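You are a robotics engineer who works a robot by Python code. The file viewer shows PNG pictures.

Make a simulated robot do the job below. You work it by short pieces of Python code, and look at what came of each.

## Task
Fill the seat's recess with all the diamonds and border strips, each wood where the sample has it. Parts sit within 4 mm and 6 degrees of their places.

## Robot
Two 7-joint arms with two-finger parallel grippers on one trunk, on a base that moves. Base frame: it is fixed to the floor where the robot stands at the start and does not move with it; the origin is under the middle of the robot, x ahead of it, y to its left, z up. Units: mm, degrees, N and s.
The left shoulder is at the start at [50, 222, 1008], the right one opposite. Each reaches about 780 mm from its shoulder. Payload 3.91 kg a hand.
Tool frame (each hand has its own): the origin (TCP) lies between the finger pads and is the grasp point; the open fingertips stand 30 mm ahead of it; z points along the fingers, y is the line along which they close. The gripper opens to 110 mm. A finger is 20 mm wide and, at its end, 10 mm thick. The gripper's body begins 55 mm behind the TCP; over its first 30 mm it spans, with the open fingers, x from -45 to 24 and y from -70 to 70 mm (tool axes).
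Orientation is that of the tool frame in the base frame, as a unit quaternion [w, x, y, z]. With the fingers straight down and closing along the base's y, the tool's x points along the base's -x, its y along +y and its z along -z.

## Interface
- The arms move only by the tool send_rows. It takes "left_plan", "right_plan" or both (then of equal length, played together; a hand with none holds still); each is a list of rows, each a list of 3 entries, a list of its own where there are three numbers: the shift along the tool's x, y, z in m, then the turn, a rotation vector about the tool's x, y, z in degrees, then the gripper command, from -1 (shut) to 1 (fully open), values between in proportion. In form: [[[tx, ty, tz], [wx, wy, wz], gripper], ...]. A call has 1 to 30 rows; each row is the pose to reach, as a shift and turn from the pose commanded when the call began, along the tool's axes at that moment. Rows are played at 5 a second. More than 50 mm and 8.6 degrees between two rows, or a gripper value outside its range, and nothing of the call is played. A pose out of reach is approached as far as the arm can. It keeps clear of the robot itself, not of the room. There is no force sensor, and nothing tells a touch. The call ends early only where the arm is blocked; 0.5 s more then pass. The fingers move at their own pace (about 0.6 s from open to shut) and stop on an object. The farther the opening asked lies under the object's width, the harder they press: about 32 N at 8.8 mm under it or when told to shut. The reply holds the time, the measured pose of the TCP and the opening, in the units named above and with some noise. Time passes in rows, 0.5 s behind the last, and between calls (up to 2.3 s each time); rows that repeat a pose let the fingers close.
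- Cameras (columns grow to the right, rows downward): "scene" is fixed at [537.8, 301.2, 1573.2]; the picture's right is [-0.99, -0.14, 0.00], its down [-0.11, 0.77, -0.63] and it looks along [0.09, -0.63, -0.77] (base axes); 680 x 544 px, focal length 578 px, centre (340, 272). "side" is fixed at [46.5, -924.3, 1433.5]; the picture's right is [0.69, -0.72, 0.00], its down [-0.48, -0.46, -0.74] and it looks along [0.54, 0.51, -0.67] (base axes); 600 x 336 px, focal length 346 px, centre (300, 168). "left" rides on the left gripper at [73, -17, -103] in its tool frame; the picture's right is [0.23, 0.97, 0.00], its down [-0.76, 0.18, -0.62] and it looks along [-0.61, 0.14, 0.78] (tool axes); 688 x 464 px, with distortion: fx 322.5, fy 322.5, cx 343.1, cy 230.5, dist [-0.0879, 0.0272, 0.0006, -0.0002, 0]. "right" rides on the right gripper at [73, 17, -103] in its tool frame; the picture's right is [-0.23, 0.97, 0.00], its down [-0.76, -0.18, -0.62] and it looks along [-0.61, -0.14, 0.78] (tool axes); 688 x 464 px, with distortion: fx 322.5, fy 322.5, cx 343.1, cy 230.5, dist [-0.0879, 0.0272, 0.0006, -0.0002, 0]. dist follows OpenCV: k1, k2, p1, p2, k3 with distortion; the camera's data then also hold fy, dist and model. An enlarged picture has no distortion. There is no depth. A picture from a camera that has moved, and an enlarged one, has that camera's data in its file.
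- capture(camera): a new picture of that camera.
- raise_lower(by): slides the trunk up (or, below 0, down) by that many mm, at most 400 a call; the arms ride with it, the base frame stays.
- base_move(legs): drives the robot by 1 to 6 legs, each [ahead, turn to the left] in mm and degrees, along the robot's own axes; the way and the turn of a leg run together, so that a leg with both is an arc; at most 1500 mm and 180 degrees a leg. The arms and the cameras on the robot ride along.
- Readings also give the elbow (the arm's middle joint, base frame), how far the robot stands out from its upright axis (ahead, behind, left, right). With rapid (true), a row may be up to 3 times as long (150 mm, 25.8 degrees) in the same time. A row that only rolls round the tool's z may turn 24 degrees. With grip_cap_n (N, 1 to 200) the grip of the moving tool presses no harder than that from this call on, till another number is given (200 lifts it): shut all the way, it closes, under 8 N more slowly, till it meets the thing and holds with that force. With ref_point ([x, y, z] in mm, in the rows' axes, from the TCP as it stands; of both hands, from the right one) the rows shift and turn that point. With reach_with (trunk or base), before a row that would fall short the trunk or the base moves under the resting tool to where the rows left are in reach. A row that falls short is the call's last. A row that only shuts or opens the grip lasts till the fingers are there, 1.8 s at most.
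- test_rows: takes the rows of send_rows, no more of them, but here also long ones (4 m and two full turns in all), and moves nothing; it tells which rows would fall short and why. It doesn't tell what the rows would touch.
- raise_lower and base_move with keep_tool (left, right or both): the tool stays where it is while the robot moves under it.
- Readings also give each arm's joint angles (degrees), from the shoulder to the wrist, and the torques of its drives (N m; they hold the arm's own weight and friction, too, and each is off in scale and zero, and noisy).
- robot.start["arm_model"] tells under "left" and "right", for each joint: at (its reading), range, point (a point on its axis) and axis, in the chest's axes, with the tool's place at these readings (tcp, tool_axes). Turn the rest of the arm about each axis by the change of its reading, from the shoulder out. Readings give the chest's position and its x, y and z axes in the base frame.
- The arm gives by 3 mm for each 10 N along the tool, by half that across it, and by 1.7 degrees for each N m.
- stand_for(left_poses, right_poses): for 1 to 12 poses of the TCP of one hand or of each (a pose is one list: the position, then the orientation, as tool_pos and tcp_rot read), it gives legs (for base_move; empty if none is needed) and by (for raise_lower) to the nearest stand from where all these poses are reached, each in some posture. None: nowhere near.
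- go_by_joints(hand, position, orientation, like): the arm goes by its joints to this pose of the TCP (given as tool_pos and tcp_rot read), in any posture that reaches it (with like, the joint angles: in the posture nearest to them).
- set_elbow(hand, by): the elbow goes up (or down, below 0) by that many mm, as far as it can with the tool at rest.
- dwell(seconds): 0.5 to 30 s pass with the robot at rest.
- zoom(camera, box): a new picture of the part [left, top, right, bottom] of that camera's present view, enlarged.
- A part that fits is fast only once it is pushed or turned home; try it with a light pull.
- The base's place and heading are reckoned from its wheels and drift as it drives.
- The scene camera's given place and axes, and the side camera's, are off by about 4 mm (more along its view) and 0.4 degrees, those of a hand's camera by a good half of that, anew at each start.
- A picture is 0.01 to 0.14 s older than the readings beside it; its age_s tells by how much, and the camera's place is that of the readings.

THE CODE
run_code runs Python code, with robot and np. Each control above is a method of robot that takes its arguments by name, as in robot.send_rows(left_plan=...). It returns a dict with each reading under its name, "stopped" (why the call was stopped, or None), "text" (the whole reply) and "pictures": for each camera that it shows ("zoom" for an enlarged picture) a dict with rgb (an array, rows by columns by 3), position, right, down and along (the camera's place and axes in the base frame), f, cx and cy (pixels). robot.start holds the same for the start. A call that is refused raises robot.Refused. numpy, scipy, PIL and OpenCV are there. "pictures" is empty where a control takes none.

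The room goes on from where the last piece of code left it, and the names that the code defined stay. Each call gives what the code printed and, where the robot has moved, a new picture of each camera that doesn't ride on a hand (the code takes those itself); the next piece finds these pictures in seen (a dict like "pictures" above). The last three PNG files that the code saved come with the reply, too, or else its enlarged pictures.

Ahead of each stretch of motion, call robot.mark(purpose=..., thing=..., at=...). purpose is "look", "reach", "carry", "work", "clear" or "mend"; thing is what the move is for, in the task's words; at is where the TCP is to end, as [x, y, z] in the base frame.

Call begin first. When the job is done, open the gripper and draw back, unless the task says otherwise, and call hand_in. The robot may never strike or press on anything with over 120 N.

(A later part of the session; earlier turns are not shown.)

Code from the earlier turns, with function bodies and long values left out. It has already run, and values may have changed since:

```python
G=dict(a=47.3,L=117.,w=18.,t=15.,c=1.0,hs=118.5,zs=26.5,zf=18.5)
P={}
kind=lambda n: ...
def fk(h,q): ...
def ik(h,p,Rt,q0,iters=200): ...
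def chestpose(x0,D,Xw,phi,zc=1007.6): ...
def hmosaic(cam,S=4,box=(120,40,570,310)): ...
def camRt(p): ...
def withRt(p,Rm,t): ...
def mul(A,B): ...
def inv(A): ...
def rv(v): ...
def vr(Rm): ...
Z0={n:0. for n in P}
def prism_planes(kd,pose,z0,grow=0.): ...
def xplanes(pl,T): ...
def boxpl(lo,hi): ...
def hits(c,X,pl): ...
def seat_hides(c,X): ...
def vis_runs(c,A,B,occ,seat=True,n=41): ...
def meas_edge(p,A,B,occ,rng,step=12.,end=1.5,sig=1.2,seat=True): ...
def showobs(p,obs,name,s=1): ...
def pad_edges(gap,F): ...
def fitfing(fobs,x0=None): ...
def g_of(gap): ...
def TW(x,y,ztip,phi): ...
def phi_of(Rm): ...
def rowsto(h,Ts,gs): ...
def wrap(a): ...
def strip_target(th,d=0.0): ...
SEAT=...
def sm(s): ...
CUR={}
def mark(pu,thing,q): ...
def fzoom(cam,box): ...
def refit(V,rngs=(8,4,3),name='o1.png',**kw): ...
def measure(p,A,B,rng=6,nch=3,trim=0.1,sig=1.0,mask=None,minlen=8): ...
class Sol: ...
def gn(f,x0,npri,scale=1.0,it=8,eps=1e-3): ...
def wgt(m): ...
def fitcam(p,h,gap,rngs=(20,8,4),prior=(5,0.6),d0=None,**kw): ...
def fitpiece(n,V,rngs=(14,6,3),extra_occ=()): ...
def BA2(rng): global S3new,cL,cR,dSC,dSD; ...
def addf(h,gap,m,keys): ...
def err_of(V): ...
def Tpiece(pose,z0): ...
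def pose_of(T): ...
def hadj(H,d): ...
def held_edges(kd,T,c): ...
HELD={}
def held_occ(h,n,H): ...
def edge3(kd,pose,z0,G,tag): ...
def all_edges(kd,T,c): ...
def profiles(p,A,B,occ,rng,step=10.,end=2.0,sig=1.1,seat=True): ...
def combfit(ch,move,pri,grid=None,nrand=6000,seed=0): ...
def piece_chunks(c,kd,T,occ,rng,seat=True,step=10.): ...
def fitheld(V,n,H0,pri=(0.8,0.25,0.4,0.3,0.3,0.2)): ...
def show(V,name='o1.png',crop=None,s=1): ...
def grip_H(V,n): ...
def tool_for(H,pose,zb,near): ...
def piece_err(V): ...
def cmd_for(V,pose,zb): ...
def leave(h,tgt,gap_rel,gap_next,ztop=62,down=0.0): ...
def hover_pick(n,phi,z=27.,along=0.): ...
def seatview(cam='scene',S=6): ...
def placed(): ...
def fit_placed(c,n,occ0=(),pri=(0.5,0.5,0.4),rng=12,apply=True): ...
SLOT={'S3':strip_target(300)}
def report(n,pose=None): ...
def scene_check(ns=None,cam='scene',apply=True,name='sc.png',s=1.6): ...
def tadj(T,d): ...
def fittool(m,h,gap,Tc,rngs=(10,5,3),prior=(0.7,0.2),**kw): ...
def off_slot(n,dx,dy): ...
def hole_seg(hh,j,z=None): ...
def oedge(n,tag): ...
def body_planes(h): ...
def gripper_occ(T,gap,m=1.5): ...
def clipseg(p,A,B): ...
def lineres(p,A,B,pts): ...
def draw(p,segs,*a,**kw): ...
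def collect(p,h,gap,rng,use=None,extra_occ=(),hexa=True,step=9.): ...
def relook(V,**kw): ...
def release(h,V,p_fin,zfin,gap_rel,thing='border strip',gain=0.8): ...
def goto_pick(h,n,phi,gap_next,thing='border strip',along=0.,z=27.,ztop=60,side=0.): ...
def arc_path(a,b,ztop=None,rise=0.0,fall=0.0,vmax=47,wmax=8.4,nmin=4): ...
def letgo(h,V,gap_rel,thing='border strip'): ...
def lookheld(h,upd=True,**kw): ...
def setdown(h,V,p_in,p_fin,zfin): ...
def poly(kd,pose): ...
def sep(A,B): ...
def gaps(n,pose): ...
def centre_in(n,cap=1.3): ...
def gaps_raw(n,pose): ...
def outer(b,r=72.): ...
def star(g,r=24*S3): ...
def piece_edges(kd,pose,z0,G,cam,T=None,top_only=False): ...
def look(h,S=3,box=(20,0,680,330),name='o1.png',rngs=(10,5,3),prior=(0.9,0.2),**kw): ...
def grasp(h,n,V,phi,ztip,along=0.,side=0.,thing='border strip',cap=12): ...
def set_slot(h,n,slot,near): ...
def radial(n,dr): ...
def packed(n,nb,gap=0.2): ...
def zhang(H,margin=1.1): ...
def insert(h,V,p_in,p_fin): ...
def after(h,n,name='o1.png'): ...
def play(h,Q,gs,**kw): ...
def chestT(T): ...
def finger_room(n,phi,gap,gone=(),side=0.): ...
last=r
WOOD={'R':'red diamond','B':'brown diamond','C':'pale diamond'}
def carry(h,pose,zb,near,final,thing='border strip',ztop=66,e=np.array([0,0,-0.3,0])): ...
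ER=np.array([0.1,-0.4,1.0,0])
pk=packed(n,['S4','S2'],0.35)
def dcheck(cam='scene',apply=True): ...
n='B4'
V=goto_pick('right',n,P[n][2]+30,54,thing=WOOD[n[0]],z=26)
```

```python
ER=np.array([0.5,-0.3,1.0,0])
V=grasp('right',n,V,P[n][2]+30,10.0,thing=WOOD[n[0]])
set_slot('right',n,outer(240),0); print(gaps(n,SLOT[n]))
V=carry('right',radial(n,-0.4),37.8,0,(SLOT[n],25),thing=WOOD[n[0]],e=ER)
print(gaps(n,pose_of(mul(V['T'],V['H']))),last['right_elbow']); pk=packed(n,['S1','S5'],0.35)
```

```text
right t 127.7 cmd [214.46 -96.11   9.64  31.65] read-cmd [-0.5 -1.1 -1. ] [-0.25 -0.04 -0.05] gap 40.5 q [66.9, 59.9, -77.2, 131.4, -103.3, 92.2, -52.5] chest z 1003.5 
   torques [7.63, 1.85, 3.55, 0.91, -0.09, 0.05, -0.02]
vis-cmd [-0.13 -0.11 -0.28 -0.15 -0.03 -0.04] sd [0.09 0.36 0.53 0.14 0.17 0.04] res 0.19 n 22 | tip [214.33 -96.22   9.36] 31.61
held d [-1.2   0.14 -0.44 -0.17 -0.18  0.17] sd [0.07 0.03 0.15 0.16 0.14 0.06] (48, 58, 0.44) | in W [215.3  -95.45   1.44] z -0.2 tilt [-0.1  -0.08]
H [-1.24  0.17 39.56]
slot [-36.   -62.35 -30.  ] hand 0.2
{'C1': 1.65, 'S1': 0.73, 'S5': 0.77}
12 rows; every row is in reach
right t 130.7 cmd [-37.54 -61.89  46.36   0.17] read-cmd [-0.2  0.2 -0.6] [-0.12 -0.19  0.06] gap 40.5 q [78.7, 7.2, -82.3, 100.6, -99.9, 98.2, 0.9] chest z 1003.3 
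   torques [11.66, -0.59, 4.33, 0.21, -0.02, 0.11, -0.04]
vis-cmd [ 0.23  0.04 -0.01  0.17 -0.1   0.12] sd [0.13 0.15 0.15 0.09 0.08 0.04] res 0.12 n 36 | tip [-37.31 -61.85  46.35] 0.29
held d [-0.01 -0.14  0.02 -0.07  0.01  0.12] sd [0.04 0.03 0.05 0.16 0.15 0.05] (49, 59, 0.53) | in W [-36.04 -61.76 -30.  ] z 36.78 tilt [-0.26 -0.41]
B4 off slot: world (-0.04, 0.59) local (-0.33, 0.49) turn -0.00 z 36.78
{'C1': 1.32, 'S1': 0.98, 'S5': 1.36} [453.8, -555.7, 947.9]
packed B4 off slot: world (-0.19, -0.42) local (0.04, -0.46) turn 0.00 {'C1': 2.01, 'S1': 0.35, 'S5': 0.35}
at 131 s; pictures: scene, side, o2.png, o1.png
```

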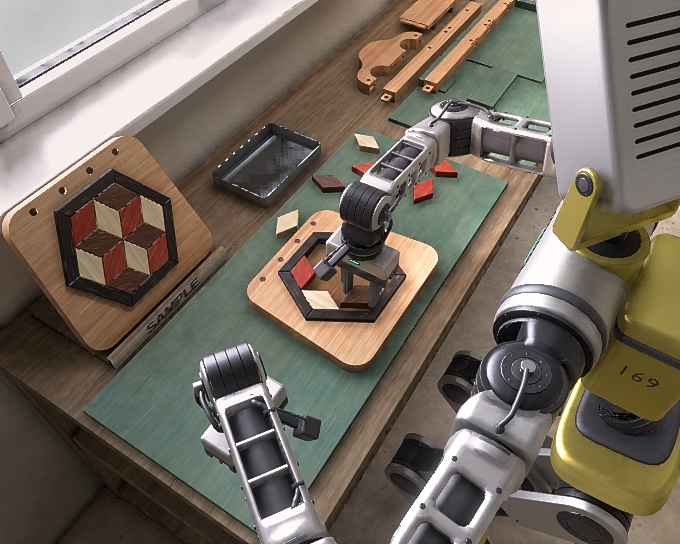

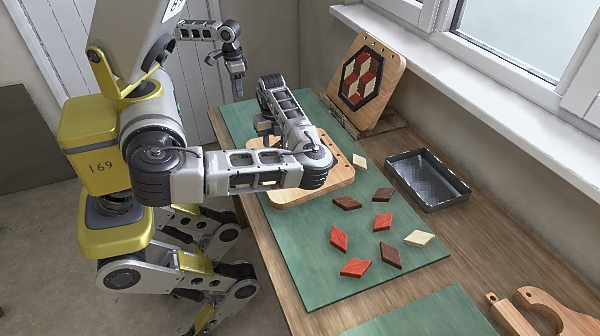

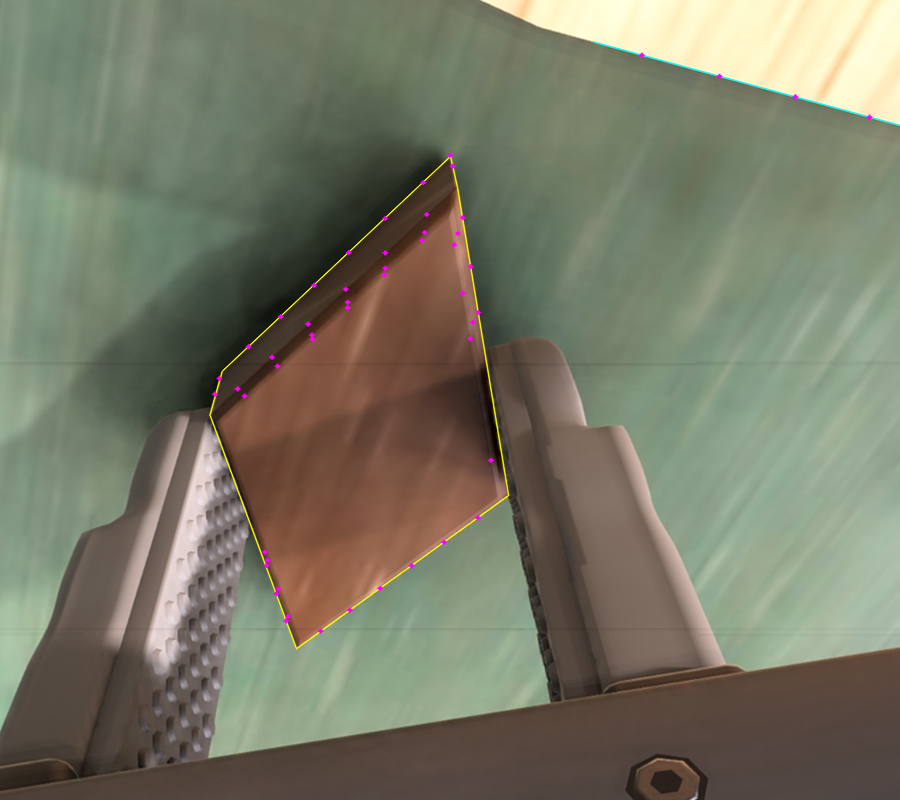

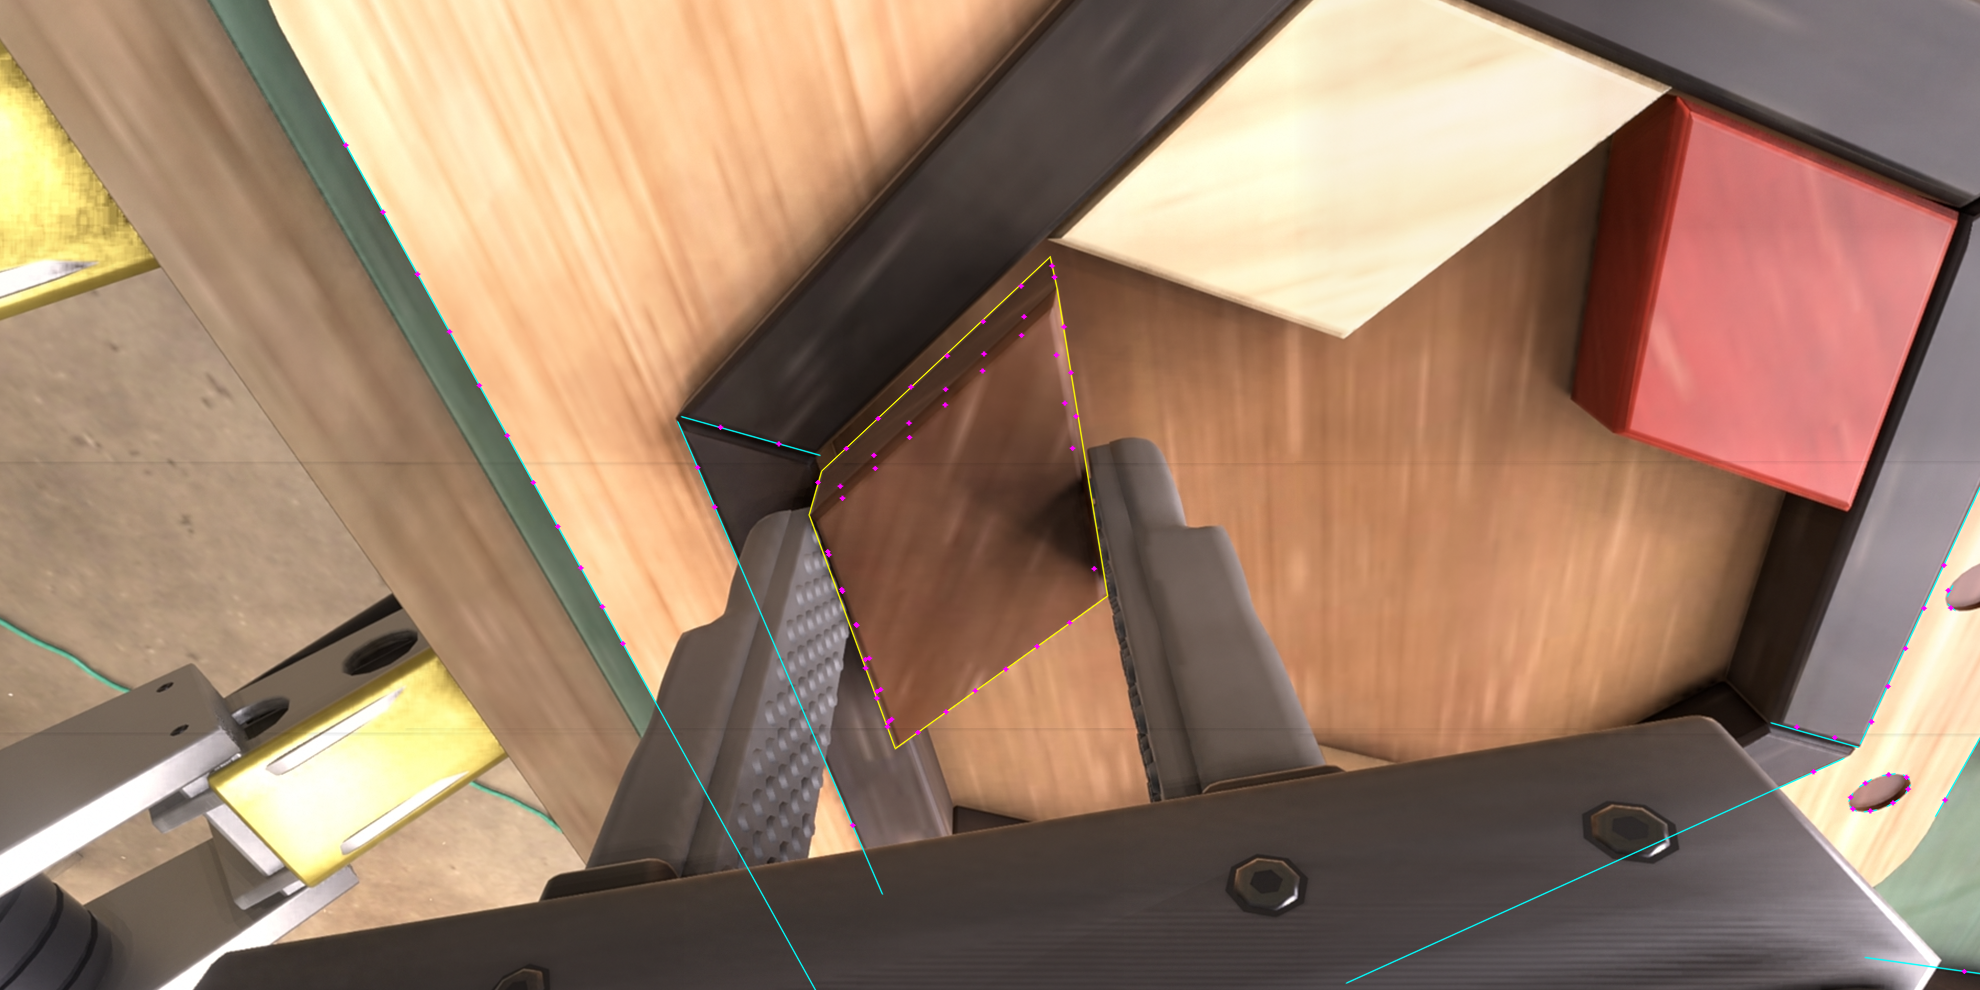

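```python
ER=np.array([0.4,-0.2,0.5,0])
V=insert('right',V,(SLOT[n]+pose_of(mul(V['T'],V['H'])))/2,pk)
```

```text
right t 132.0 cmd [-37.67 -62.87  35.01   0.17] read-cmd [-0.4  1.2  1. ] [-0.06 -0.1   0.06] gap 40.5 q [77.7, 7.3, -83.3, 100.8, -101.1, 97.2, 1.1] chest z 1003.3 
   torques [10.43, -1.35, 3.98, 0.75, -0.22, -0.07, 0.03]
vis-cmd [ 0.55 -0.35  0.85  0.21 -0.11  0.09] sd [0.13 0.19 0.22 0.09 0.11 0.05] res 0.08 n 26 | tip [-37.12 -63.22  35.87] 0.27
held d [ 0.03  0.01 -0.    0.06  0.15  0.07] sd [0.05 0.03 0.05 0.18 0.16 0.06] (42, 48, 0.72) | in W [-35.92 -63.13 -30.09] z 26.29 tilt [-0.12 -0.4 ]
B4 off slot: world (0.14, -0.77) local (0.51, -0.60) turn -0.03 z 26.29
{'C1': 2.34, 'S1': 0.46, 'S5': 0.01} tips above parts 1.97
at 132 s; pictures: scene, side, o1.png
```

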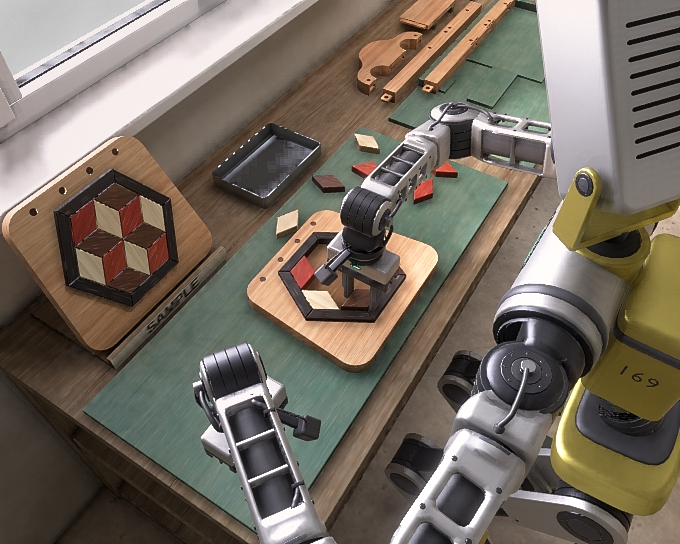

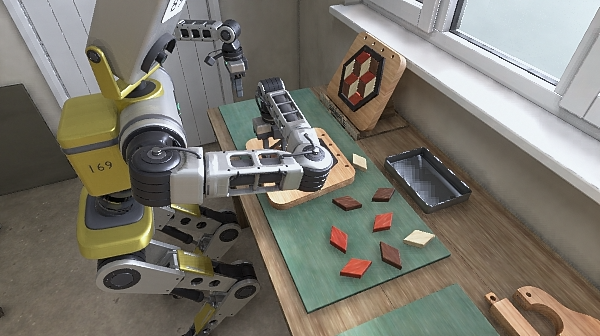

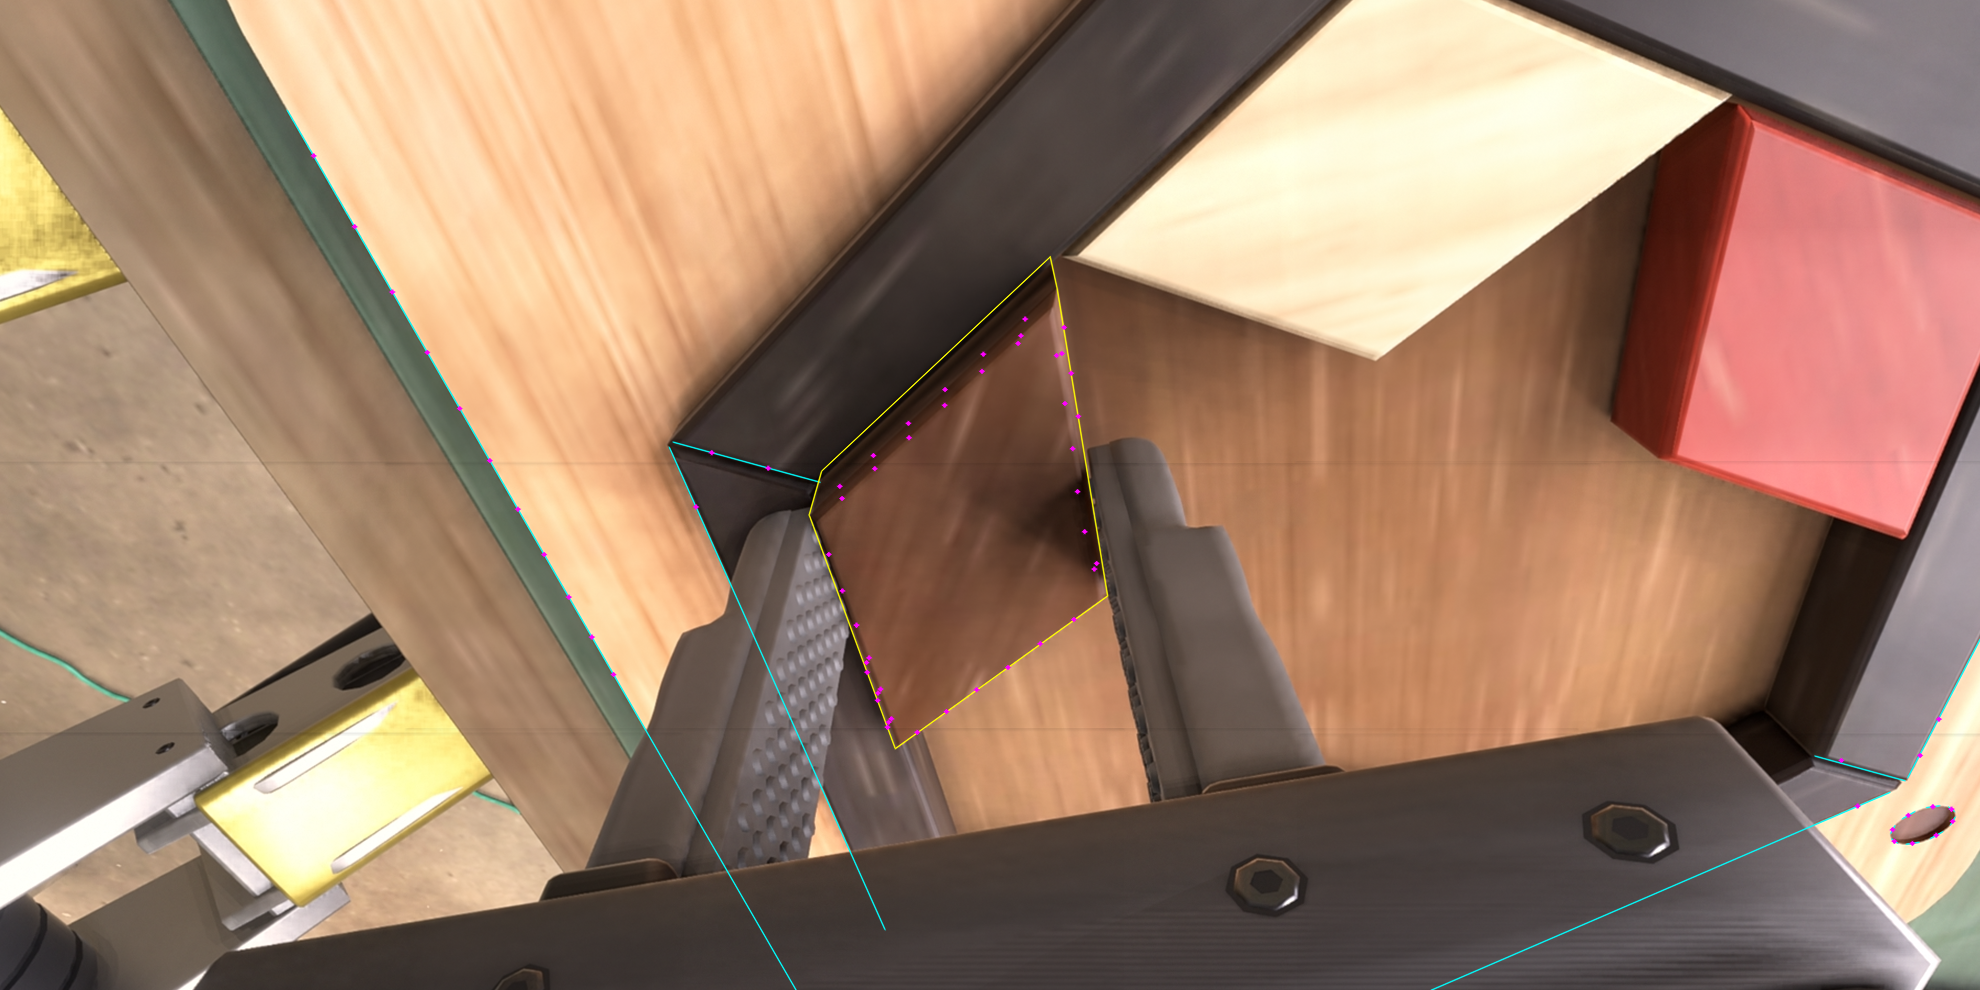

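```python
release('right',V,pk,zhang(V['H']),50,thing=WOOD[n[0]],gain=0.8)
n='R3'; V=goto_pick('right',n,P[n][2]-30,54,thing=WOOD[n[0]],z=26)
c=dcheck()
```

```text
right t 132.7 cmd [-37.92 -62.56  34.32   0.2 ] read-cmd [-0.8  0.   0.4] [0.   0.   0.03] gap 49.6 q [77.6, 7.2, -83.4, 100.7, -101.2, 97.1, 1.0] chest z 1003.3 
   torques [11.41, -0.27, 4.45, 0.96, -0.07, 0.08, 0.01]
right t 136.7 cmd [390.2  -17.04  26.    57.54] read-cmd [ 0.9  0.1 -0.6] [0.02 0.23 0.25] gap 53.5 q [73.1, 75.1, -78.1, 104.6, -95.1, 86.7, -119.5] chest z 1005.0 
   torques [7.61, 2.71, 4.15, 0.2, -0.17, 0.1, 0.03]
vis-cmd [-0.38 -0.68  0.41 -0.23  0.37  0.29] sd [0.08 0.07 0.17 0.07 0.1  0.03] res 0.27 n 55 | tip [389.82 -17.72  26.41] 57.83
R3 [390.17 -16.95  87.68] res 0.3 22 [0.03 0.05 0.08]
moved by [-0.03  0.09  0.14]
seat edges px [('back', -0.0), ('front', -0.3), ('L', -0.1), ('R', -0.0)]
C1 off slot: world (-0.45, 0.63) local (0.63, 0.45) turn 0.25 | d [-0.03  0.09  0.2 ] (40, 45, 0.51)
C2 off slot: world (-0.46, 0.41) local (0.41, 0.46) turn 0.85 | d [0.01 0.01 0.04] (60, 62, 0.76)
B4 off slot: world (-0.17, 0.15) local (-0.22, 0.04) turn -0.21 | d [-0.05  0.64 -0.2 ] (39, 41, 0.33)
R4 off slot: world (0.35, 0.70) local (0.66, 0.43) turn -0.08 | d [ 0.01  0.   -0.  ] (57, 65, 0.59)
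S2 off slot: world (0.97, -0.59) local (-0.03, -1.14) turn 0.06 | d [ 0.72 -1.04  0.15] (70, 84, 0.79)
at 137 s; pictures: scene, side, o1.png, sc.png
```

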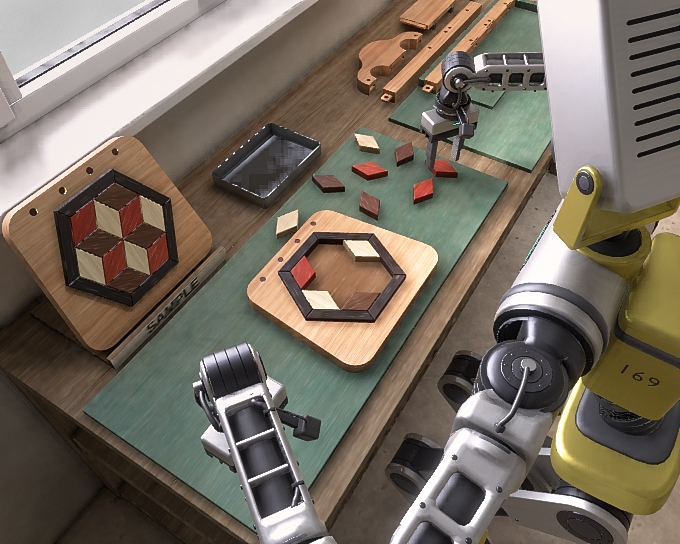

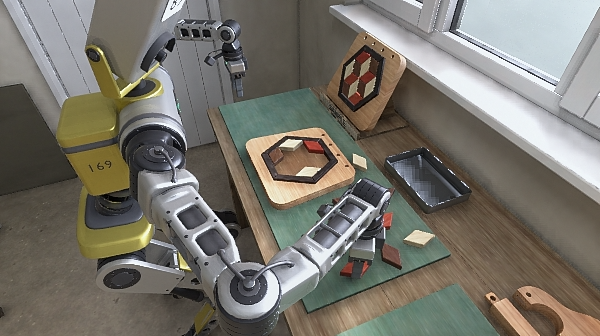

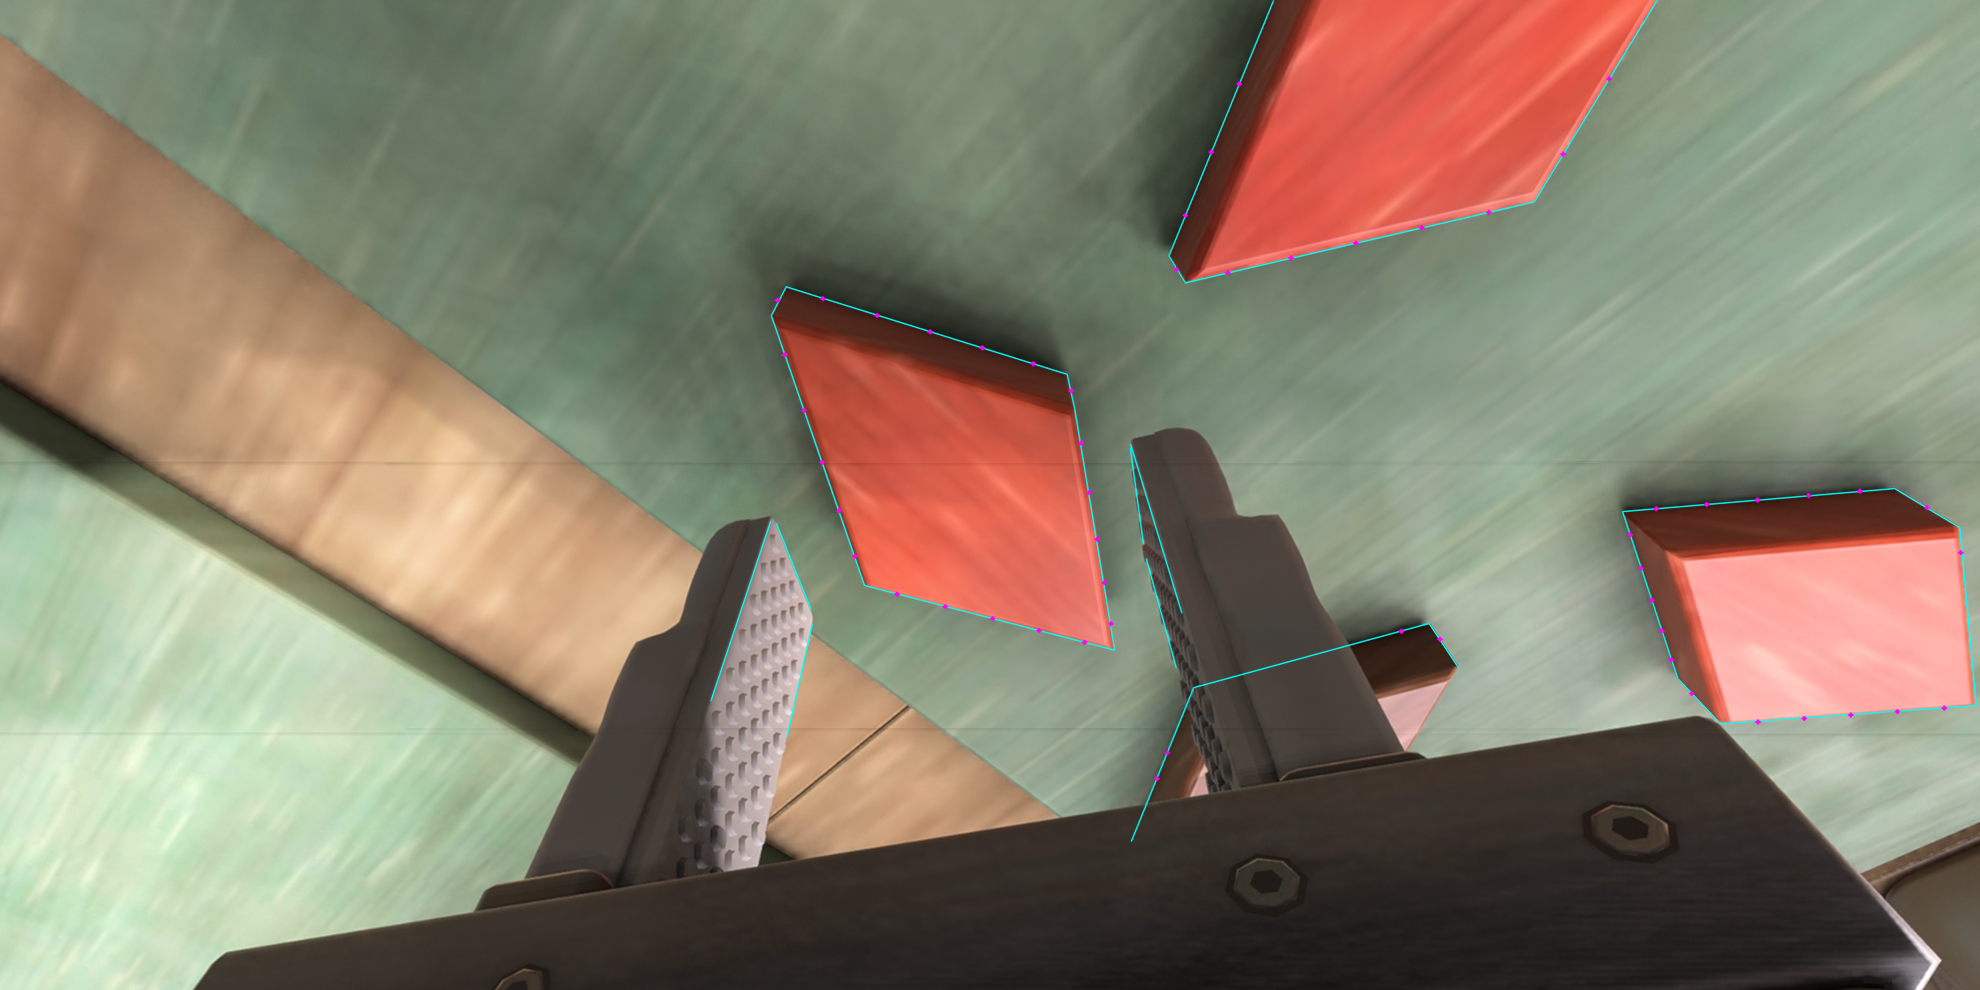

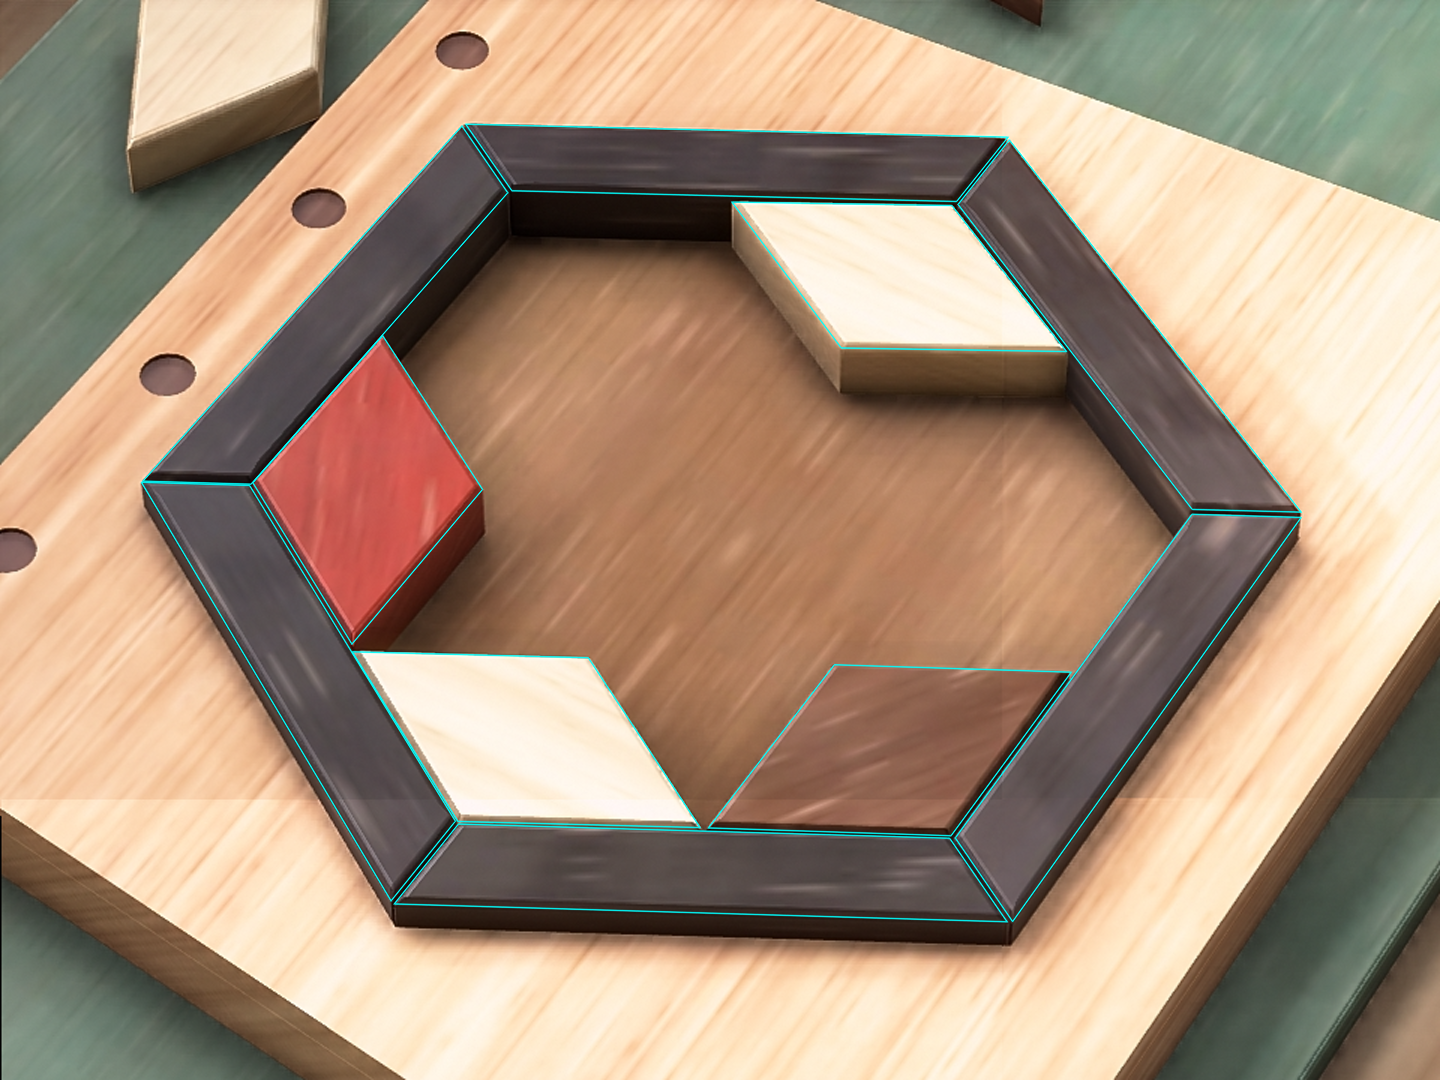

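```python
V=grasp('right',n,V,P[n][2]-30,10.0,thing=WOOD[n[0]])
set_slot('right',n,outer(300),0); print(gaps(n,SLOT[n]))
V=carry('right',radial(n,-0.3),37.8,0,(SLOT[n],25),thing=WOOD[n[0]],e=ER)
print(gaps(n,pose_of(mul(V['T'],V['H']))),last['right_elbow']); pk=packed(n,['S6','S5'],0.35)
```

```text
right t 139.1 cmd [390.55 -16.26   9.59  57.39] read-cmd [ 1.  -0.2  0.6] [-0.1   0.24 -0.05] gap 40.6 q [71.4, 74.7, -78.9, 104.0, -96.2, 84.5, -119.1] chest z 1005.0 
   torques [7.83, 3.01, 4.13, 0.13, -0.04, 0.05, 0.02]
vis-cmd [-0.47 -0.95  0.91 -0.18  0.19 -0.04] sd [0.07 0.15 0.37 0.09 0.15 0.04] res 0.22 n 27 | tip [390.08 -17.21  10.51] 57.35
held d [ 0.02  0.02 -0.    0.22 -0.23  0.05] sd [0.06 0.05 0.13 0.17 0.15 0.1 ] (51, 61, 0.56) | in W [390.09 -17.24  87.3 ] z 0.51 tilt [-0.12  0.1 ]
H [-3.000e-02 -3.000e-02  3.999e+01]
slot [ 36.   -62.35  30.  ] hand 0.0
{'C2': 1.46, 'B4': 1.27, 'S5': 0.87, 'S6': 0.75}
14 rows; every row is in reach
right t 142.2 cmd [ 3.542e+01 -6.186e+01  4.729e+01  5.000e-02] read-cmd [-1.1 -2.2 -0.1] [ 0.1  -0.06 -0.39] gap 40.6 q [78.3, 21.3, -81.3, 112.1, -98.5, 98.1, -1.4] chest z 1002.7 
   torques [10.63, 0.2, 4.06, 0.75, -0.17, -0.04, 0.01]
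vis-cmd [-0.3  -0.85  0.52  0.21 -0.05  0.02] sd [0.13 0.09 0.11 0.06 0.07 0.05] res 0.13 n 40 | tip [ 35.12 -62.72  47.82] 0.07
held d [-0.01  0.03 -0.01  0.19 -0.13 -0.23] sd [0.03 0.04 0.05 0.17 0.15 0.09] (53, 61, 0.43) | in W [ 35.2  -62.72  30.25] z 37.83 tilt [-0.41  0.2 ]
R3 off slot: world (-0.80, -0.37) local (-0.88, 0.08) turn 0.25 z 37.83
{'C2': 2.26, 'B4': 0.92, 'S5': 0.34, 'S6': 1.39} [412.5, -616.6, 949.4]
packed R3 off slot: world (0.16, -0.52) local (-0.12, -0.53) turn 0.00 {'C2': 1.98, 'B4': 1.67, 'S5': 0.35, 'S6': 0.35}
at 142 s; pictures: scene, side, o2.png, o1.png
```

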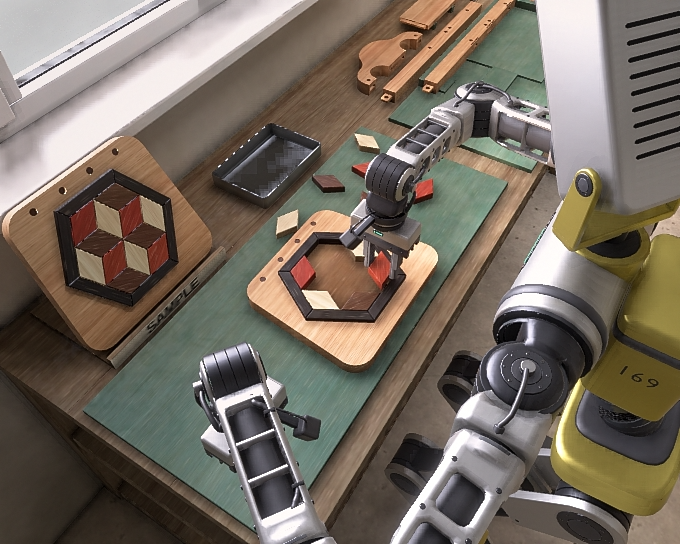

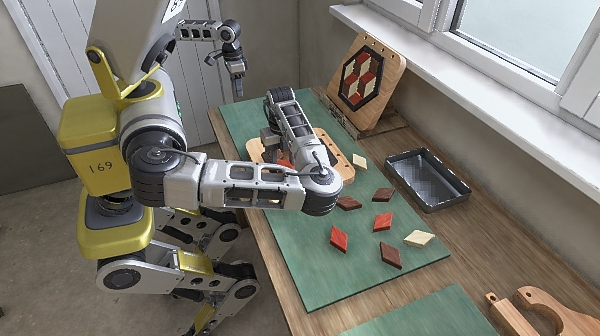

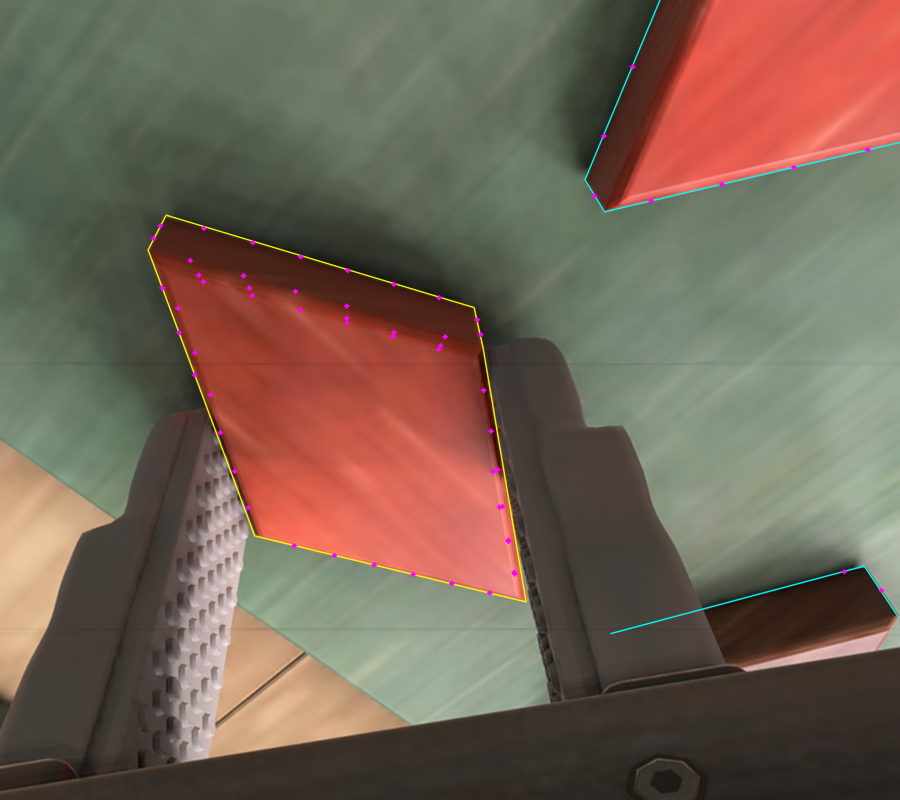

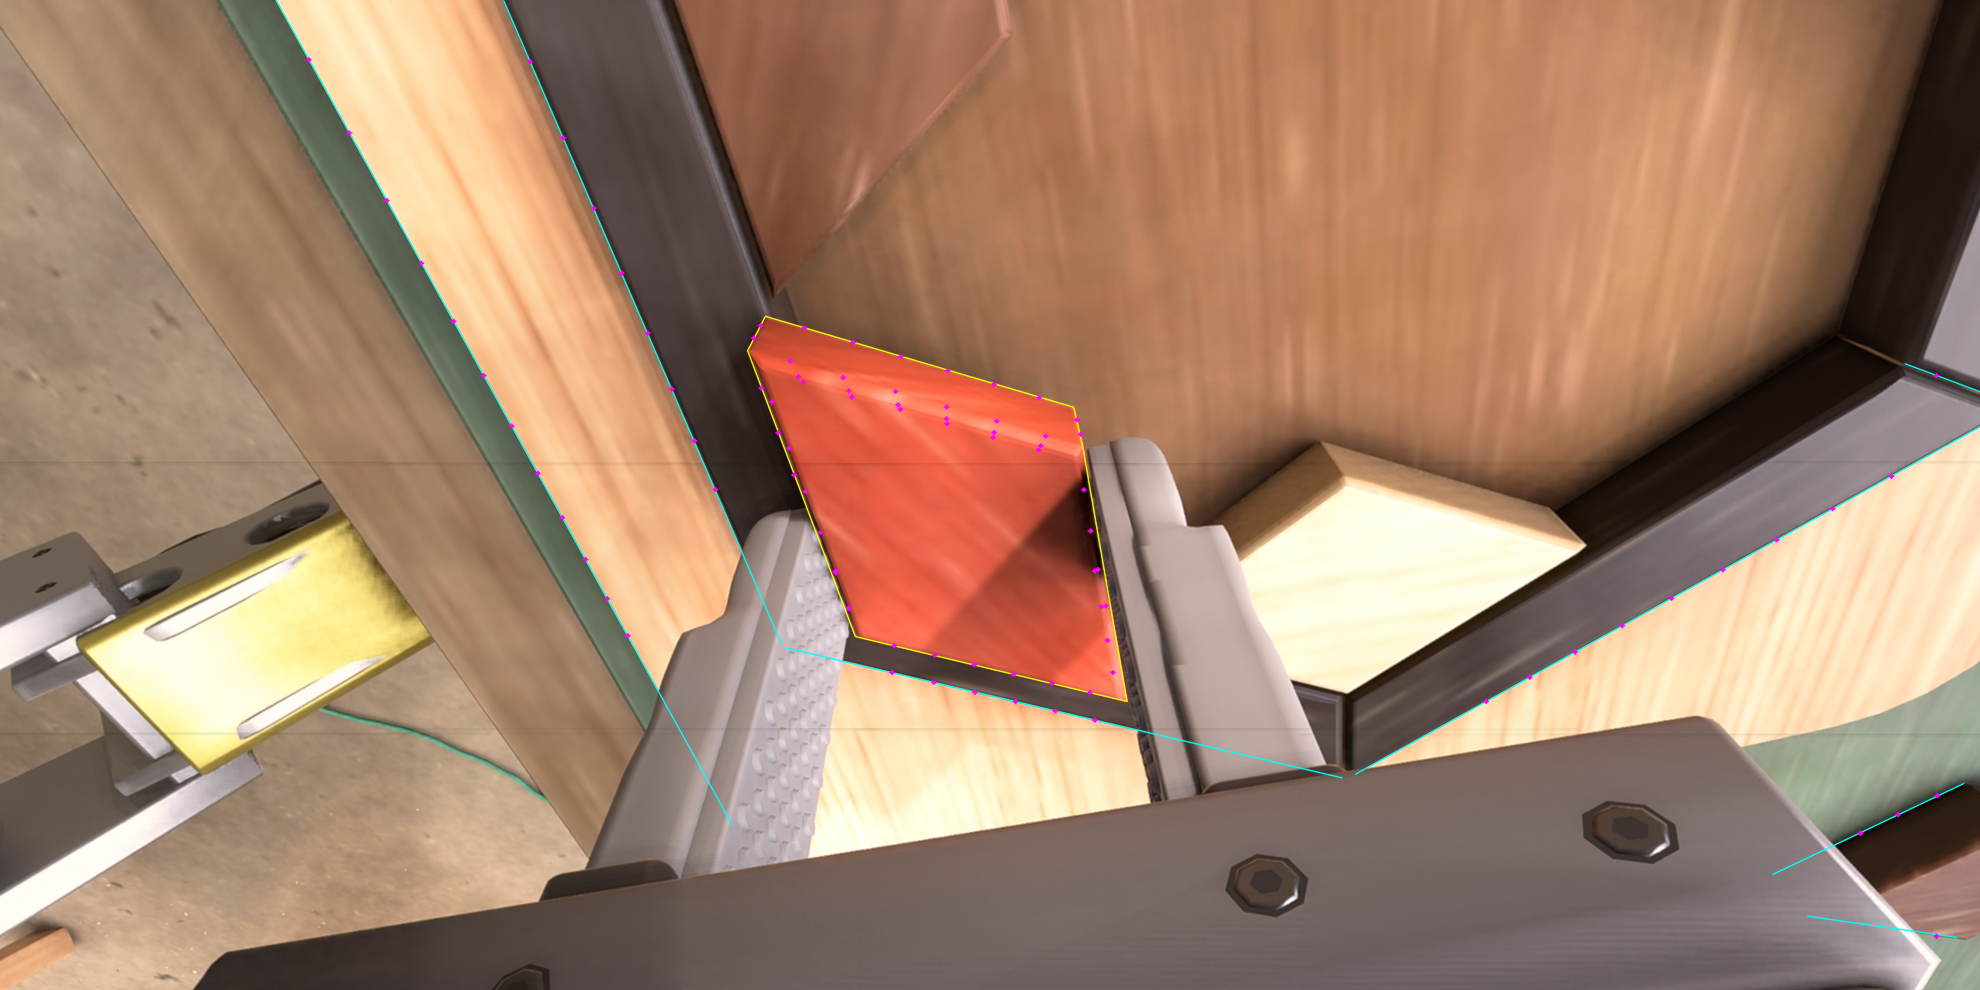

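```python
import inspect
V['H']=HELD['right'][1]
mark('carry',WOOD[n[0]],cmd_for(V,pk,zhang(V['H'])))
V=insert('right',V,SLOT[n],pk)
```

```text
right t 143.5 cmd [ 3.643e+01 -6.199e+01  3.448e+01  2.000e-02] read-cmd [-0.6  0.3 -0.5] [ 0.1  -0.06 -0.2 ] gap 40.6 q [77.0, 21.6, -82.5, 111.9, -100.2, 96.9, -2.0] chest z 1002.7 
   torques [10.61, 0.21, 4.1, 0.57, -0.18, -0.03, 0.0]
vis-cmd [-0.33 -0.18 -0.02  0.24  0.    0.06] sd [0.18 0.12 0.14 0.06 0.08 0.06] res 0.09 n 34 | tip [ 36.09 -62.18  34.45] 0.08
held d [ 0.04  0.01  0.    0.23 -0.36 -0.27] sd [0.04 0.04 0.05 0.17 0.17 0.1 ] (51, 61, 0.53) | in W [ 36.16 -62.2   30.3 ] z 24.46 tilt [-0.59  0.2 ]
R3 off slot: world (0.12, 0.19) local (0.20, 0.10) turn 0.03 z 24.46
{'C2': 1.25, 'B4': 1.45, 'S5': 1.04, 'S6': 0.76} tips above parts 0.55
at 144 s; pictures: scene, side, o1.png
```

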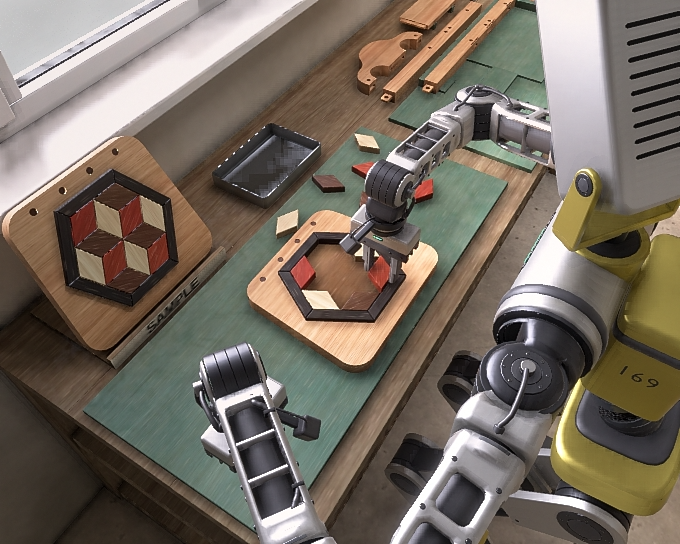

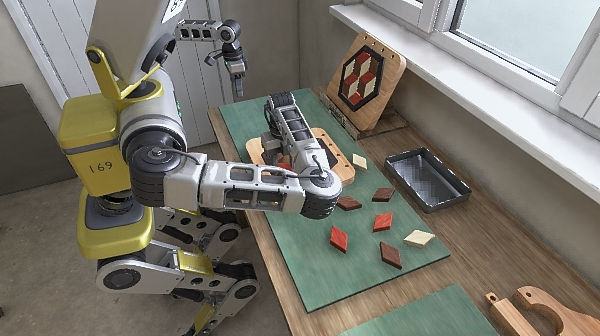

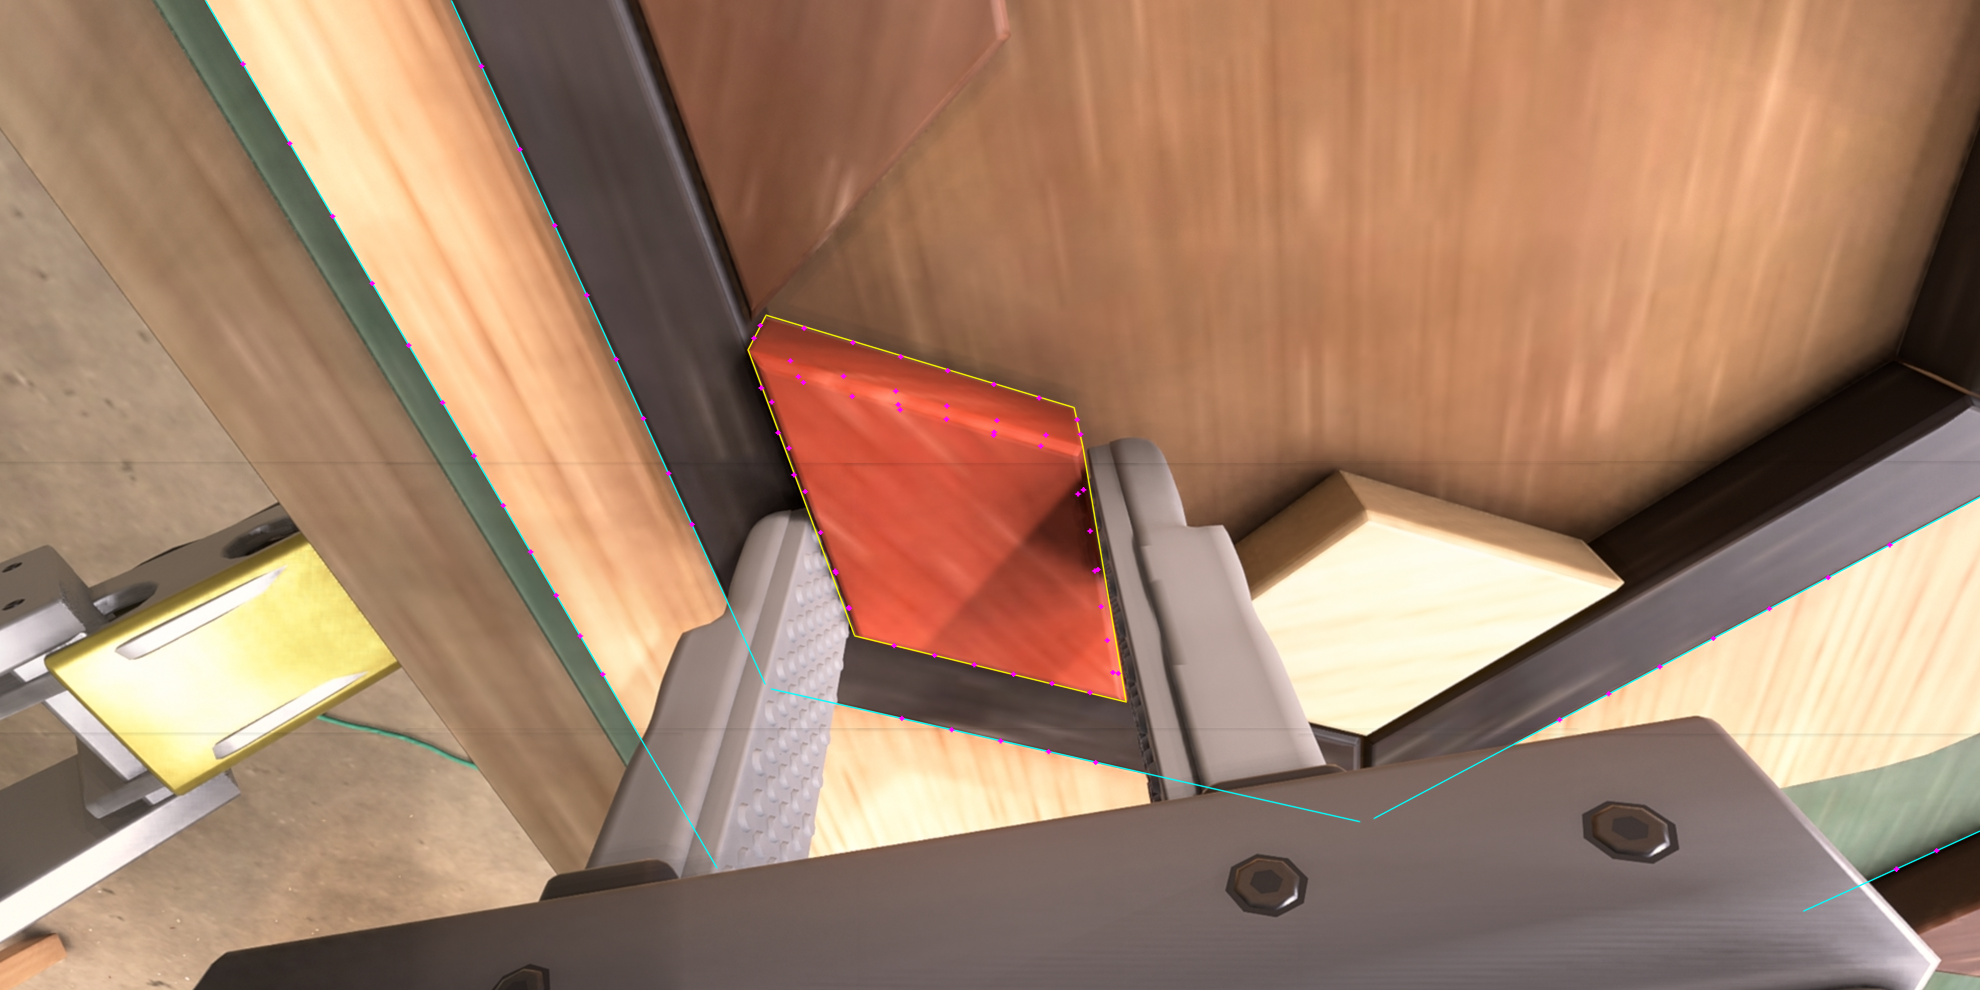

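```python
release('right',V,pk,zhang(V['H']),50,thing=WOOD[n[0]],gain=0.9)
n='B3'; print(finger_room(n,P[n][2]+30,54))
V=goto_pick('right',n,P[n][2]+30,54,thing=WOOD[n[0]],z=26); c=dcheck()
```

```text
right t 144.4 cmd [ 3.646e+01 -6.260e+01  3.497e+01 -1.000e-02] read-cmd [-1.2 -0.1 -0.5] [ 0.16  0.03 -0.18] gap 49.8 q [77.1, 21.7, -82.4, 112.2, -100.2, 96.9, -1.8] chest z 1002.7 
   torques [10.17, 0.18, 3.99, 0.44, -0.1, 0.03, 0.01]
('C4', np.float64(17.2))
right t 148.0 cmd [390.16  75.69  26.    34.72] read-cmd [ 1.  -1.1 -1.6] [ 0.08 -0.14  0.05] gap 53.7 q [76.8, 58.3, -77.9, 80.2, -97.0, 89.6, -104.6] chest z 1002.7 
   torques [11.33, 2.52, 4.34, 0.46, -0.05, 0.12, 0.03]
vis-cmd [ 0.16 -1.47  0.11 -0.01  0.34  0.23] sd [0.09 0.05 0.17 0.1  0.12 0.05] res 0.22 n 44 | tip [390.33  74.22  26.11] 34.95
B3 [390.12  75.72   4.69] res 0.32 22 [0.04 0.03 0.07]
moved by [-0.04  0.02 -0.03]
seat edges px [('back', -0.0), ('front', -0.3), ('L', -0.1), ('R', -0.0)]
C1 off slot: world (-0.42, 0.54) local (0.54, 0.42) turn 0.06 | d [ 0.03 -0.09 -0.2 ] (37, 42, 0.52)
C2 off slot: world (-0.53, 0.34) local (0.34, 0.53) turn 0.72 | d [-0.06 -0.07 -0.13] (58, 61, 0.71)
B4 off slot: world (0.23, -0.65) local (0.53, -0.44) turn 0.05 | d [ 0.41 -0.79  0.25] (38, 45, 0.32)
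R3 off slot: world (0.32, 0.67) local (0.61, 0.42) turn 0.28 | d [0.16 1.12 0.28] (60, 65, 0.51)
R4 off slot: world (0.36, 0.70) local (0.66, 0.43) turn -0.08 | d [ 0.    0.01 -0.  ] (56, 65, 0.56)
S2 off slot: world (0.97, -0.59) local (-0.03, -1.13) turn 0.06 | d [ 0.72 -1.04  0.15] (70, 84, 0.67)
at 148 s; pictures: scene, side, o1.png, sc.png
```

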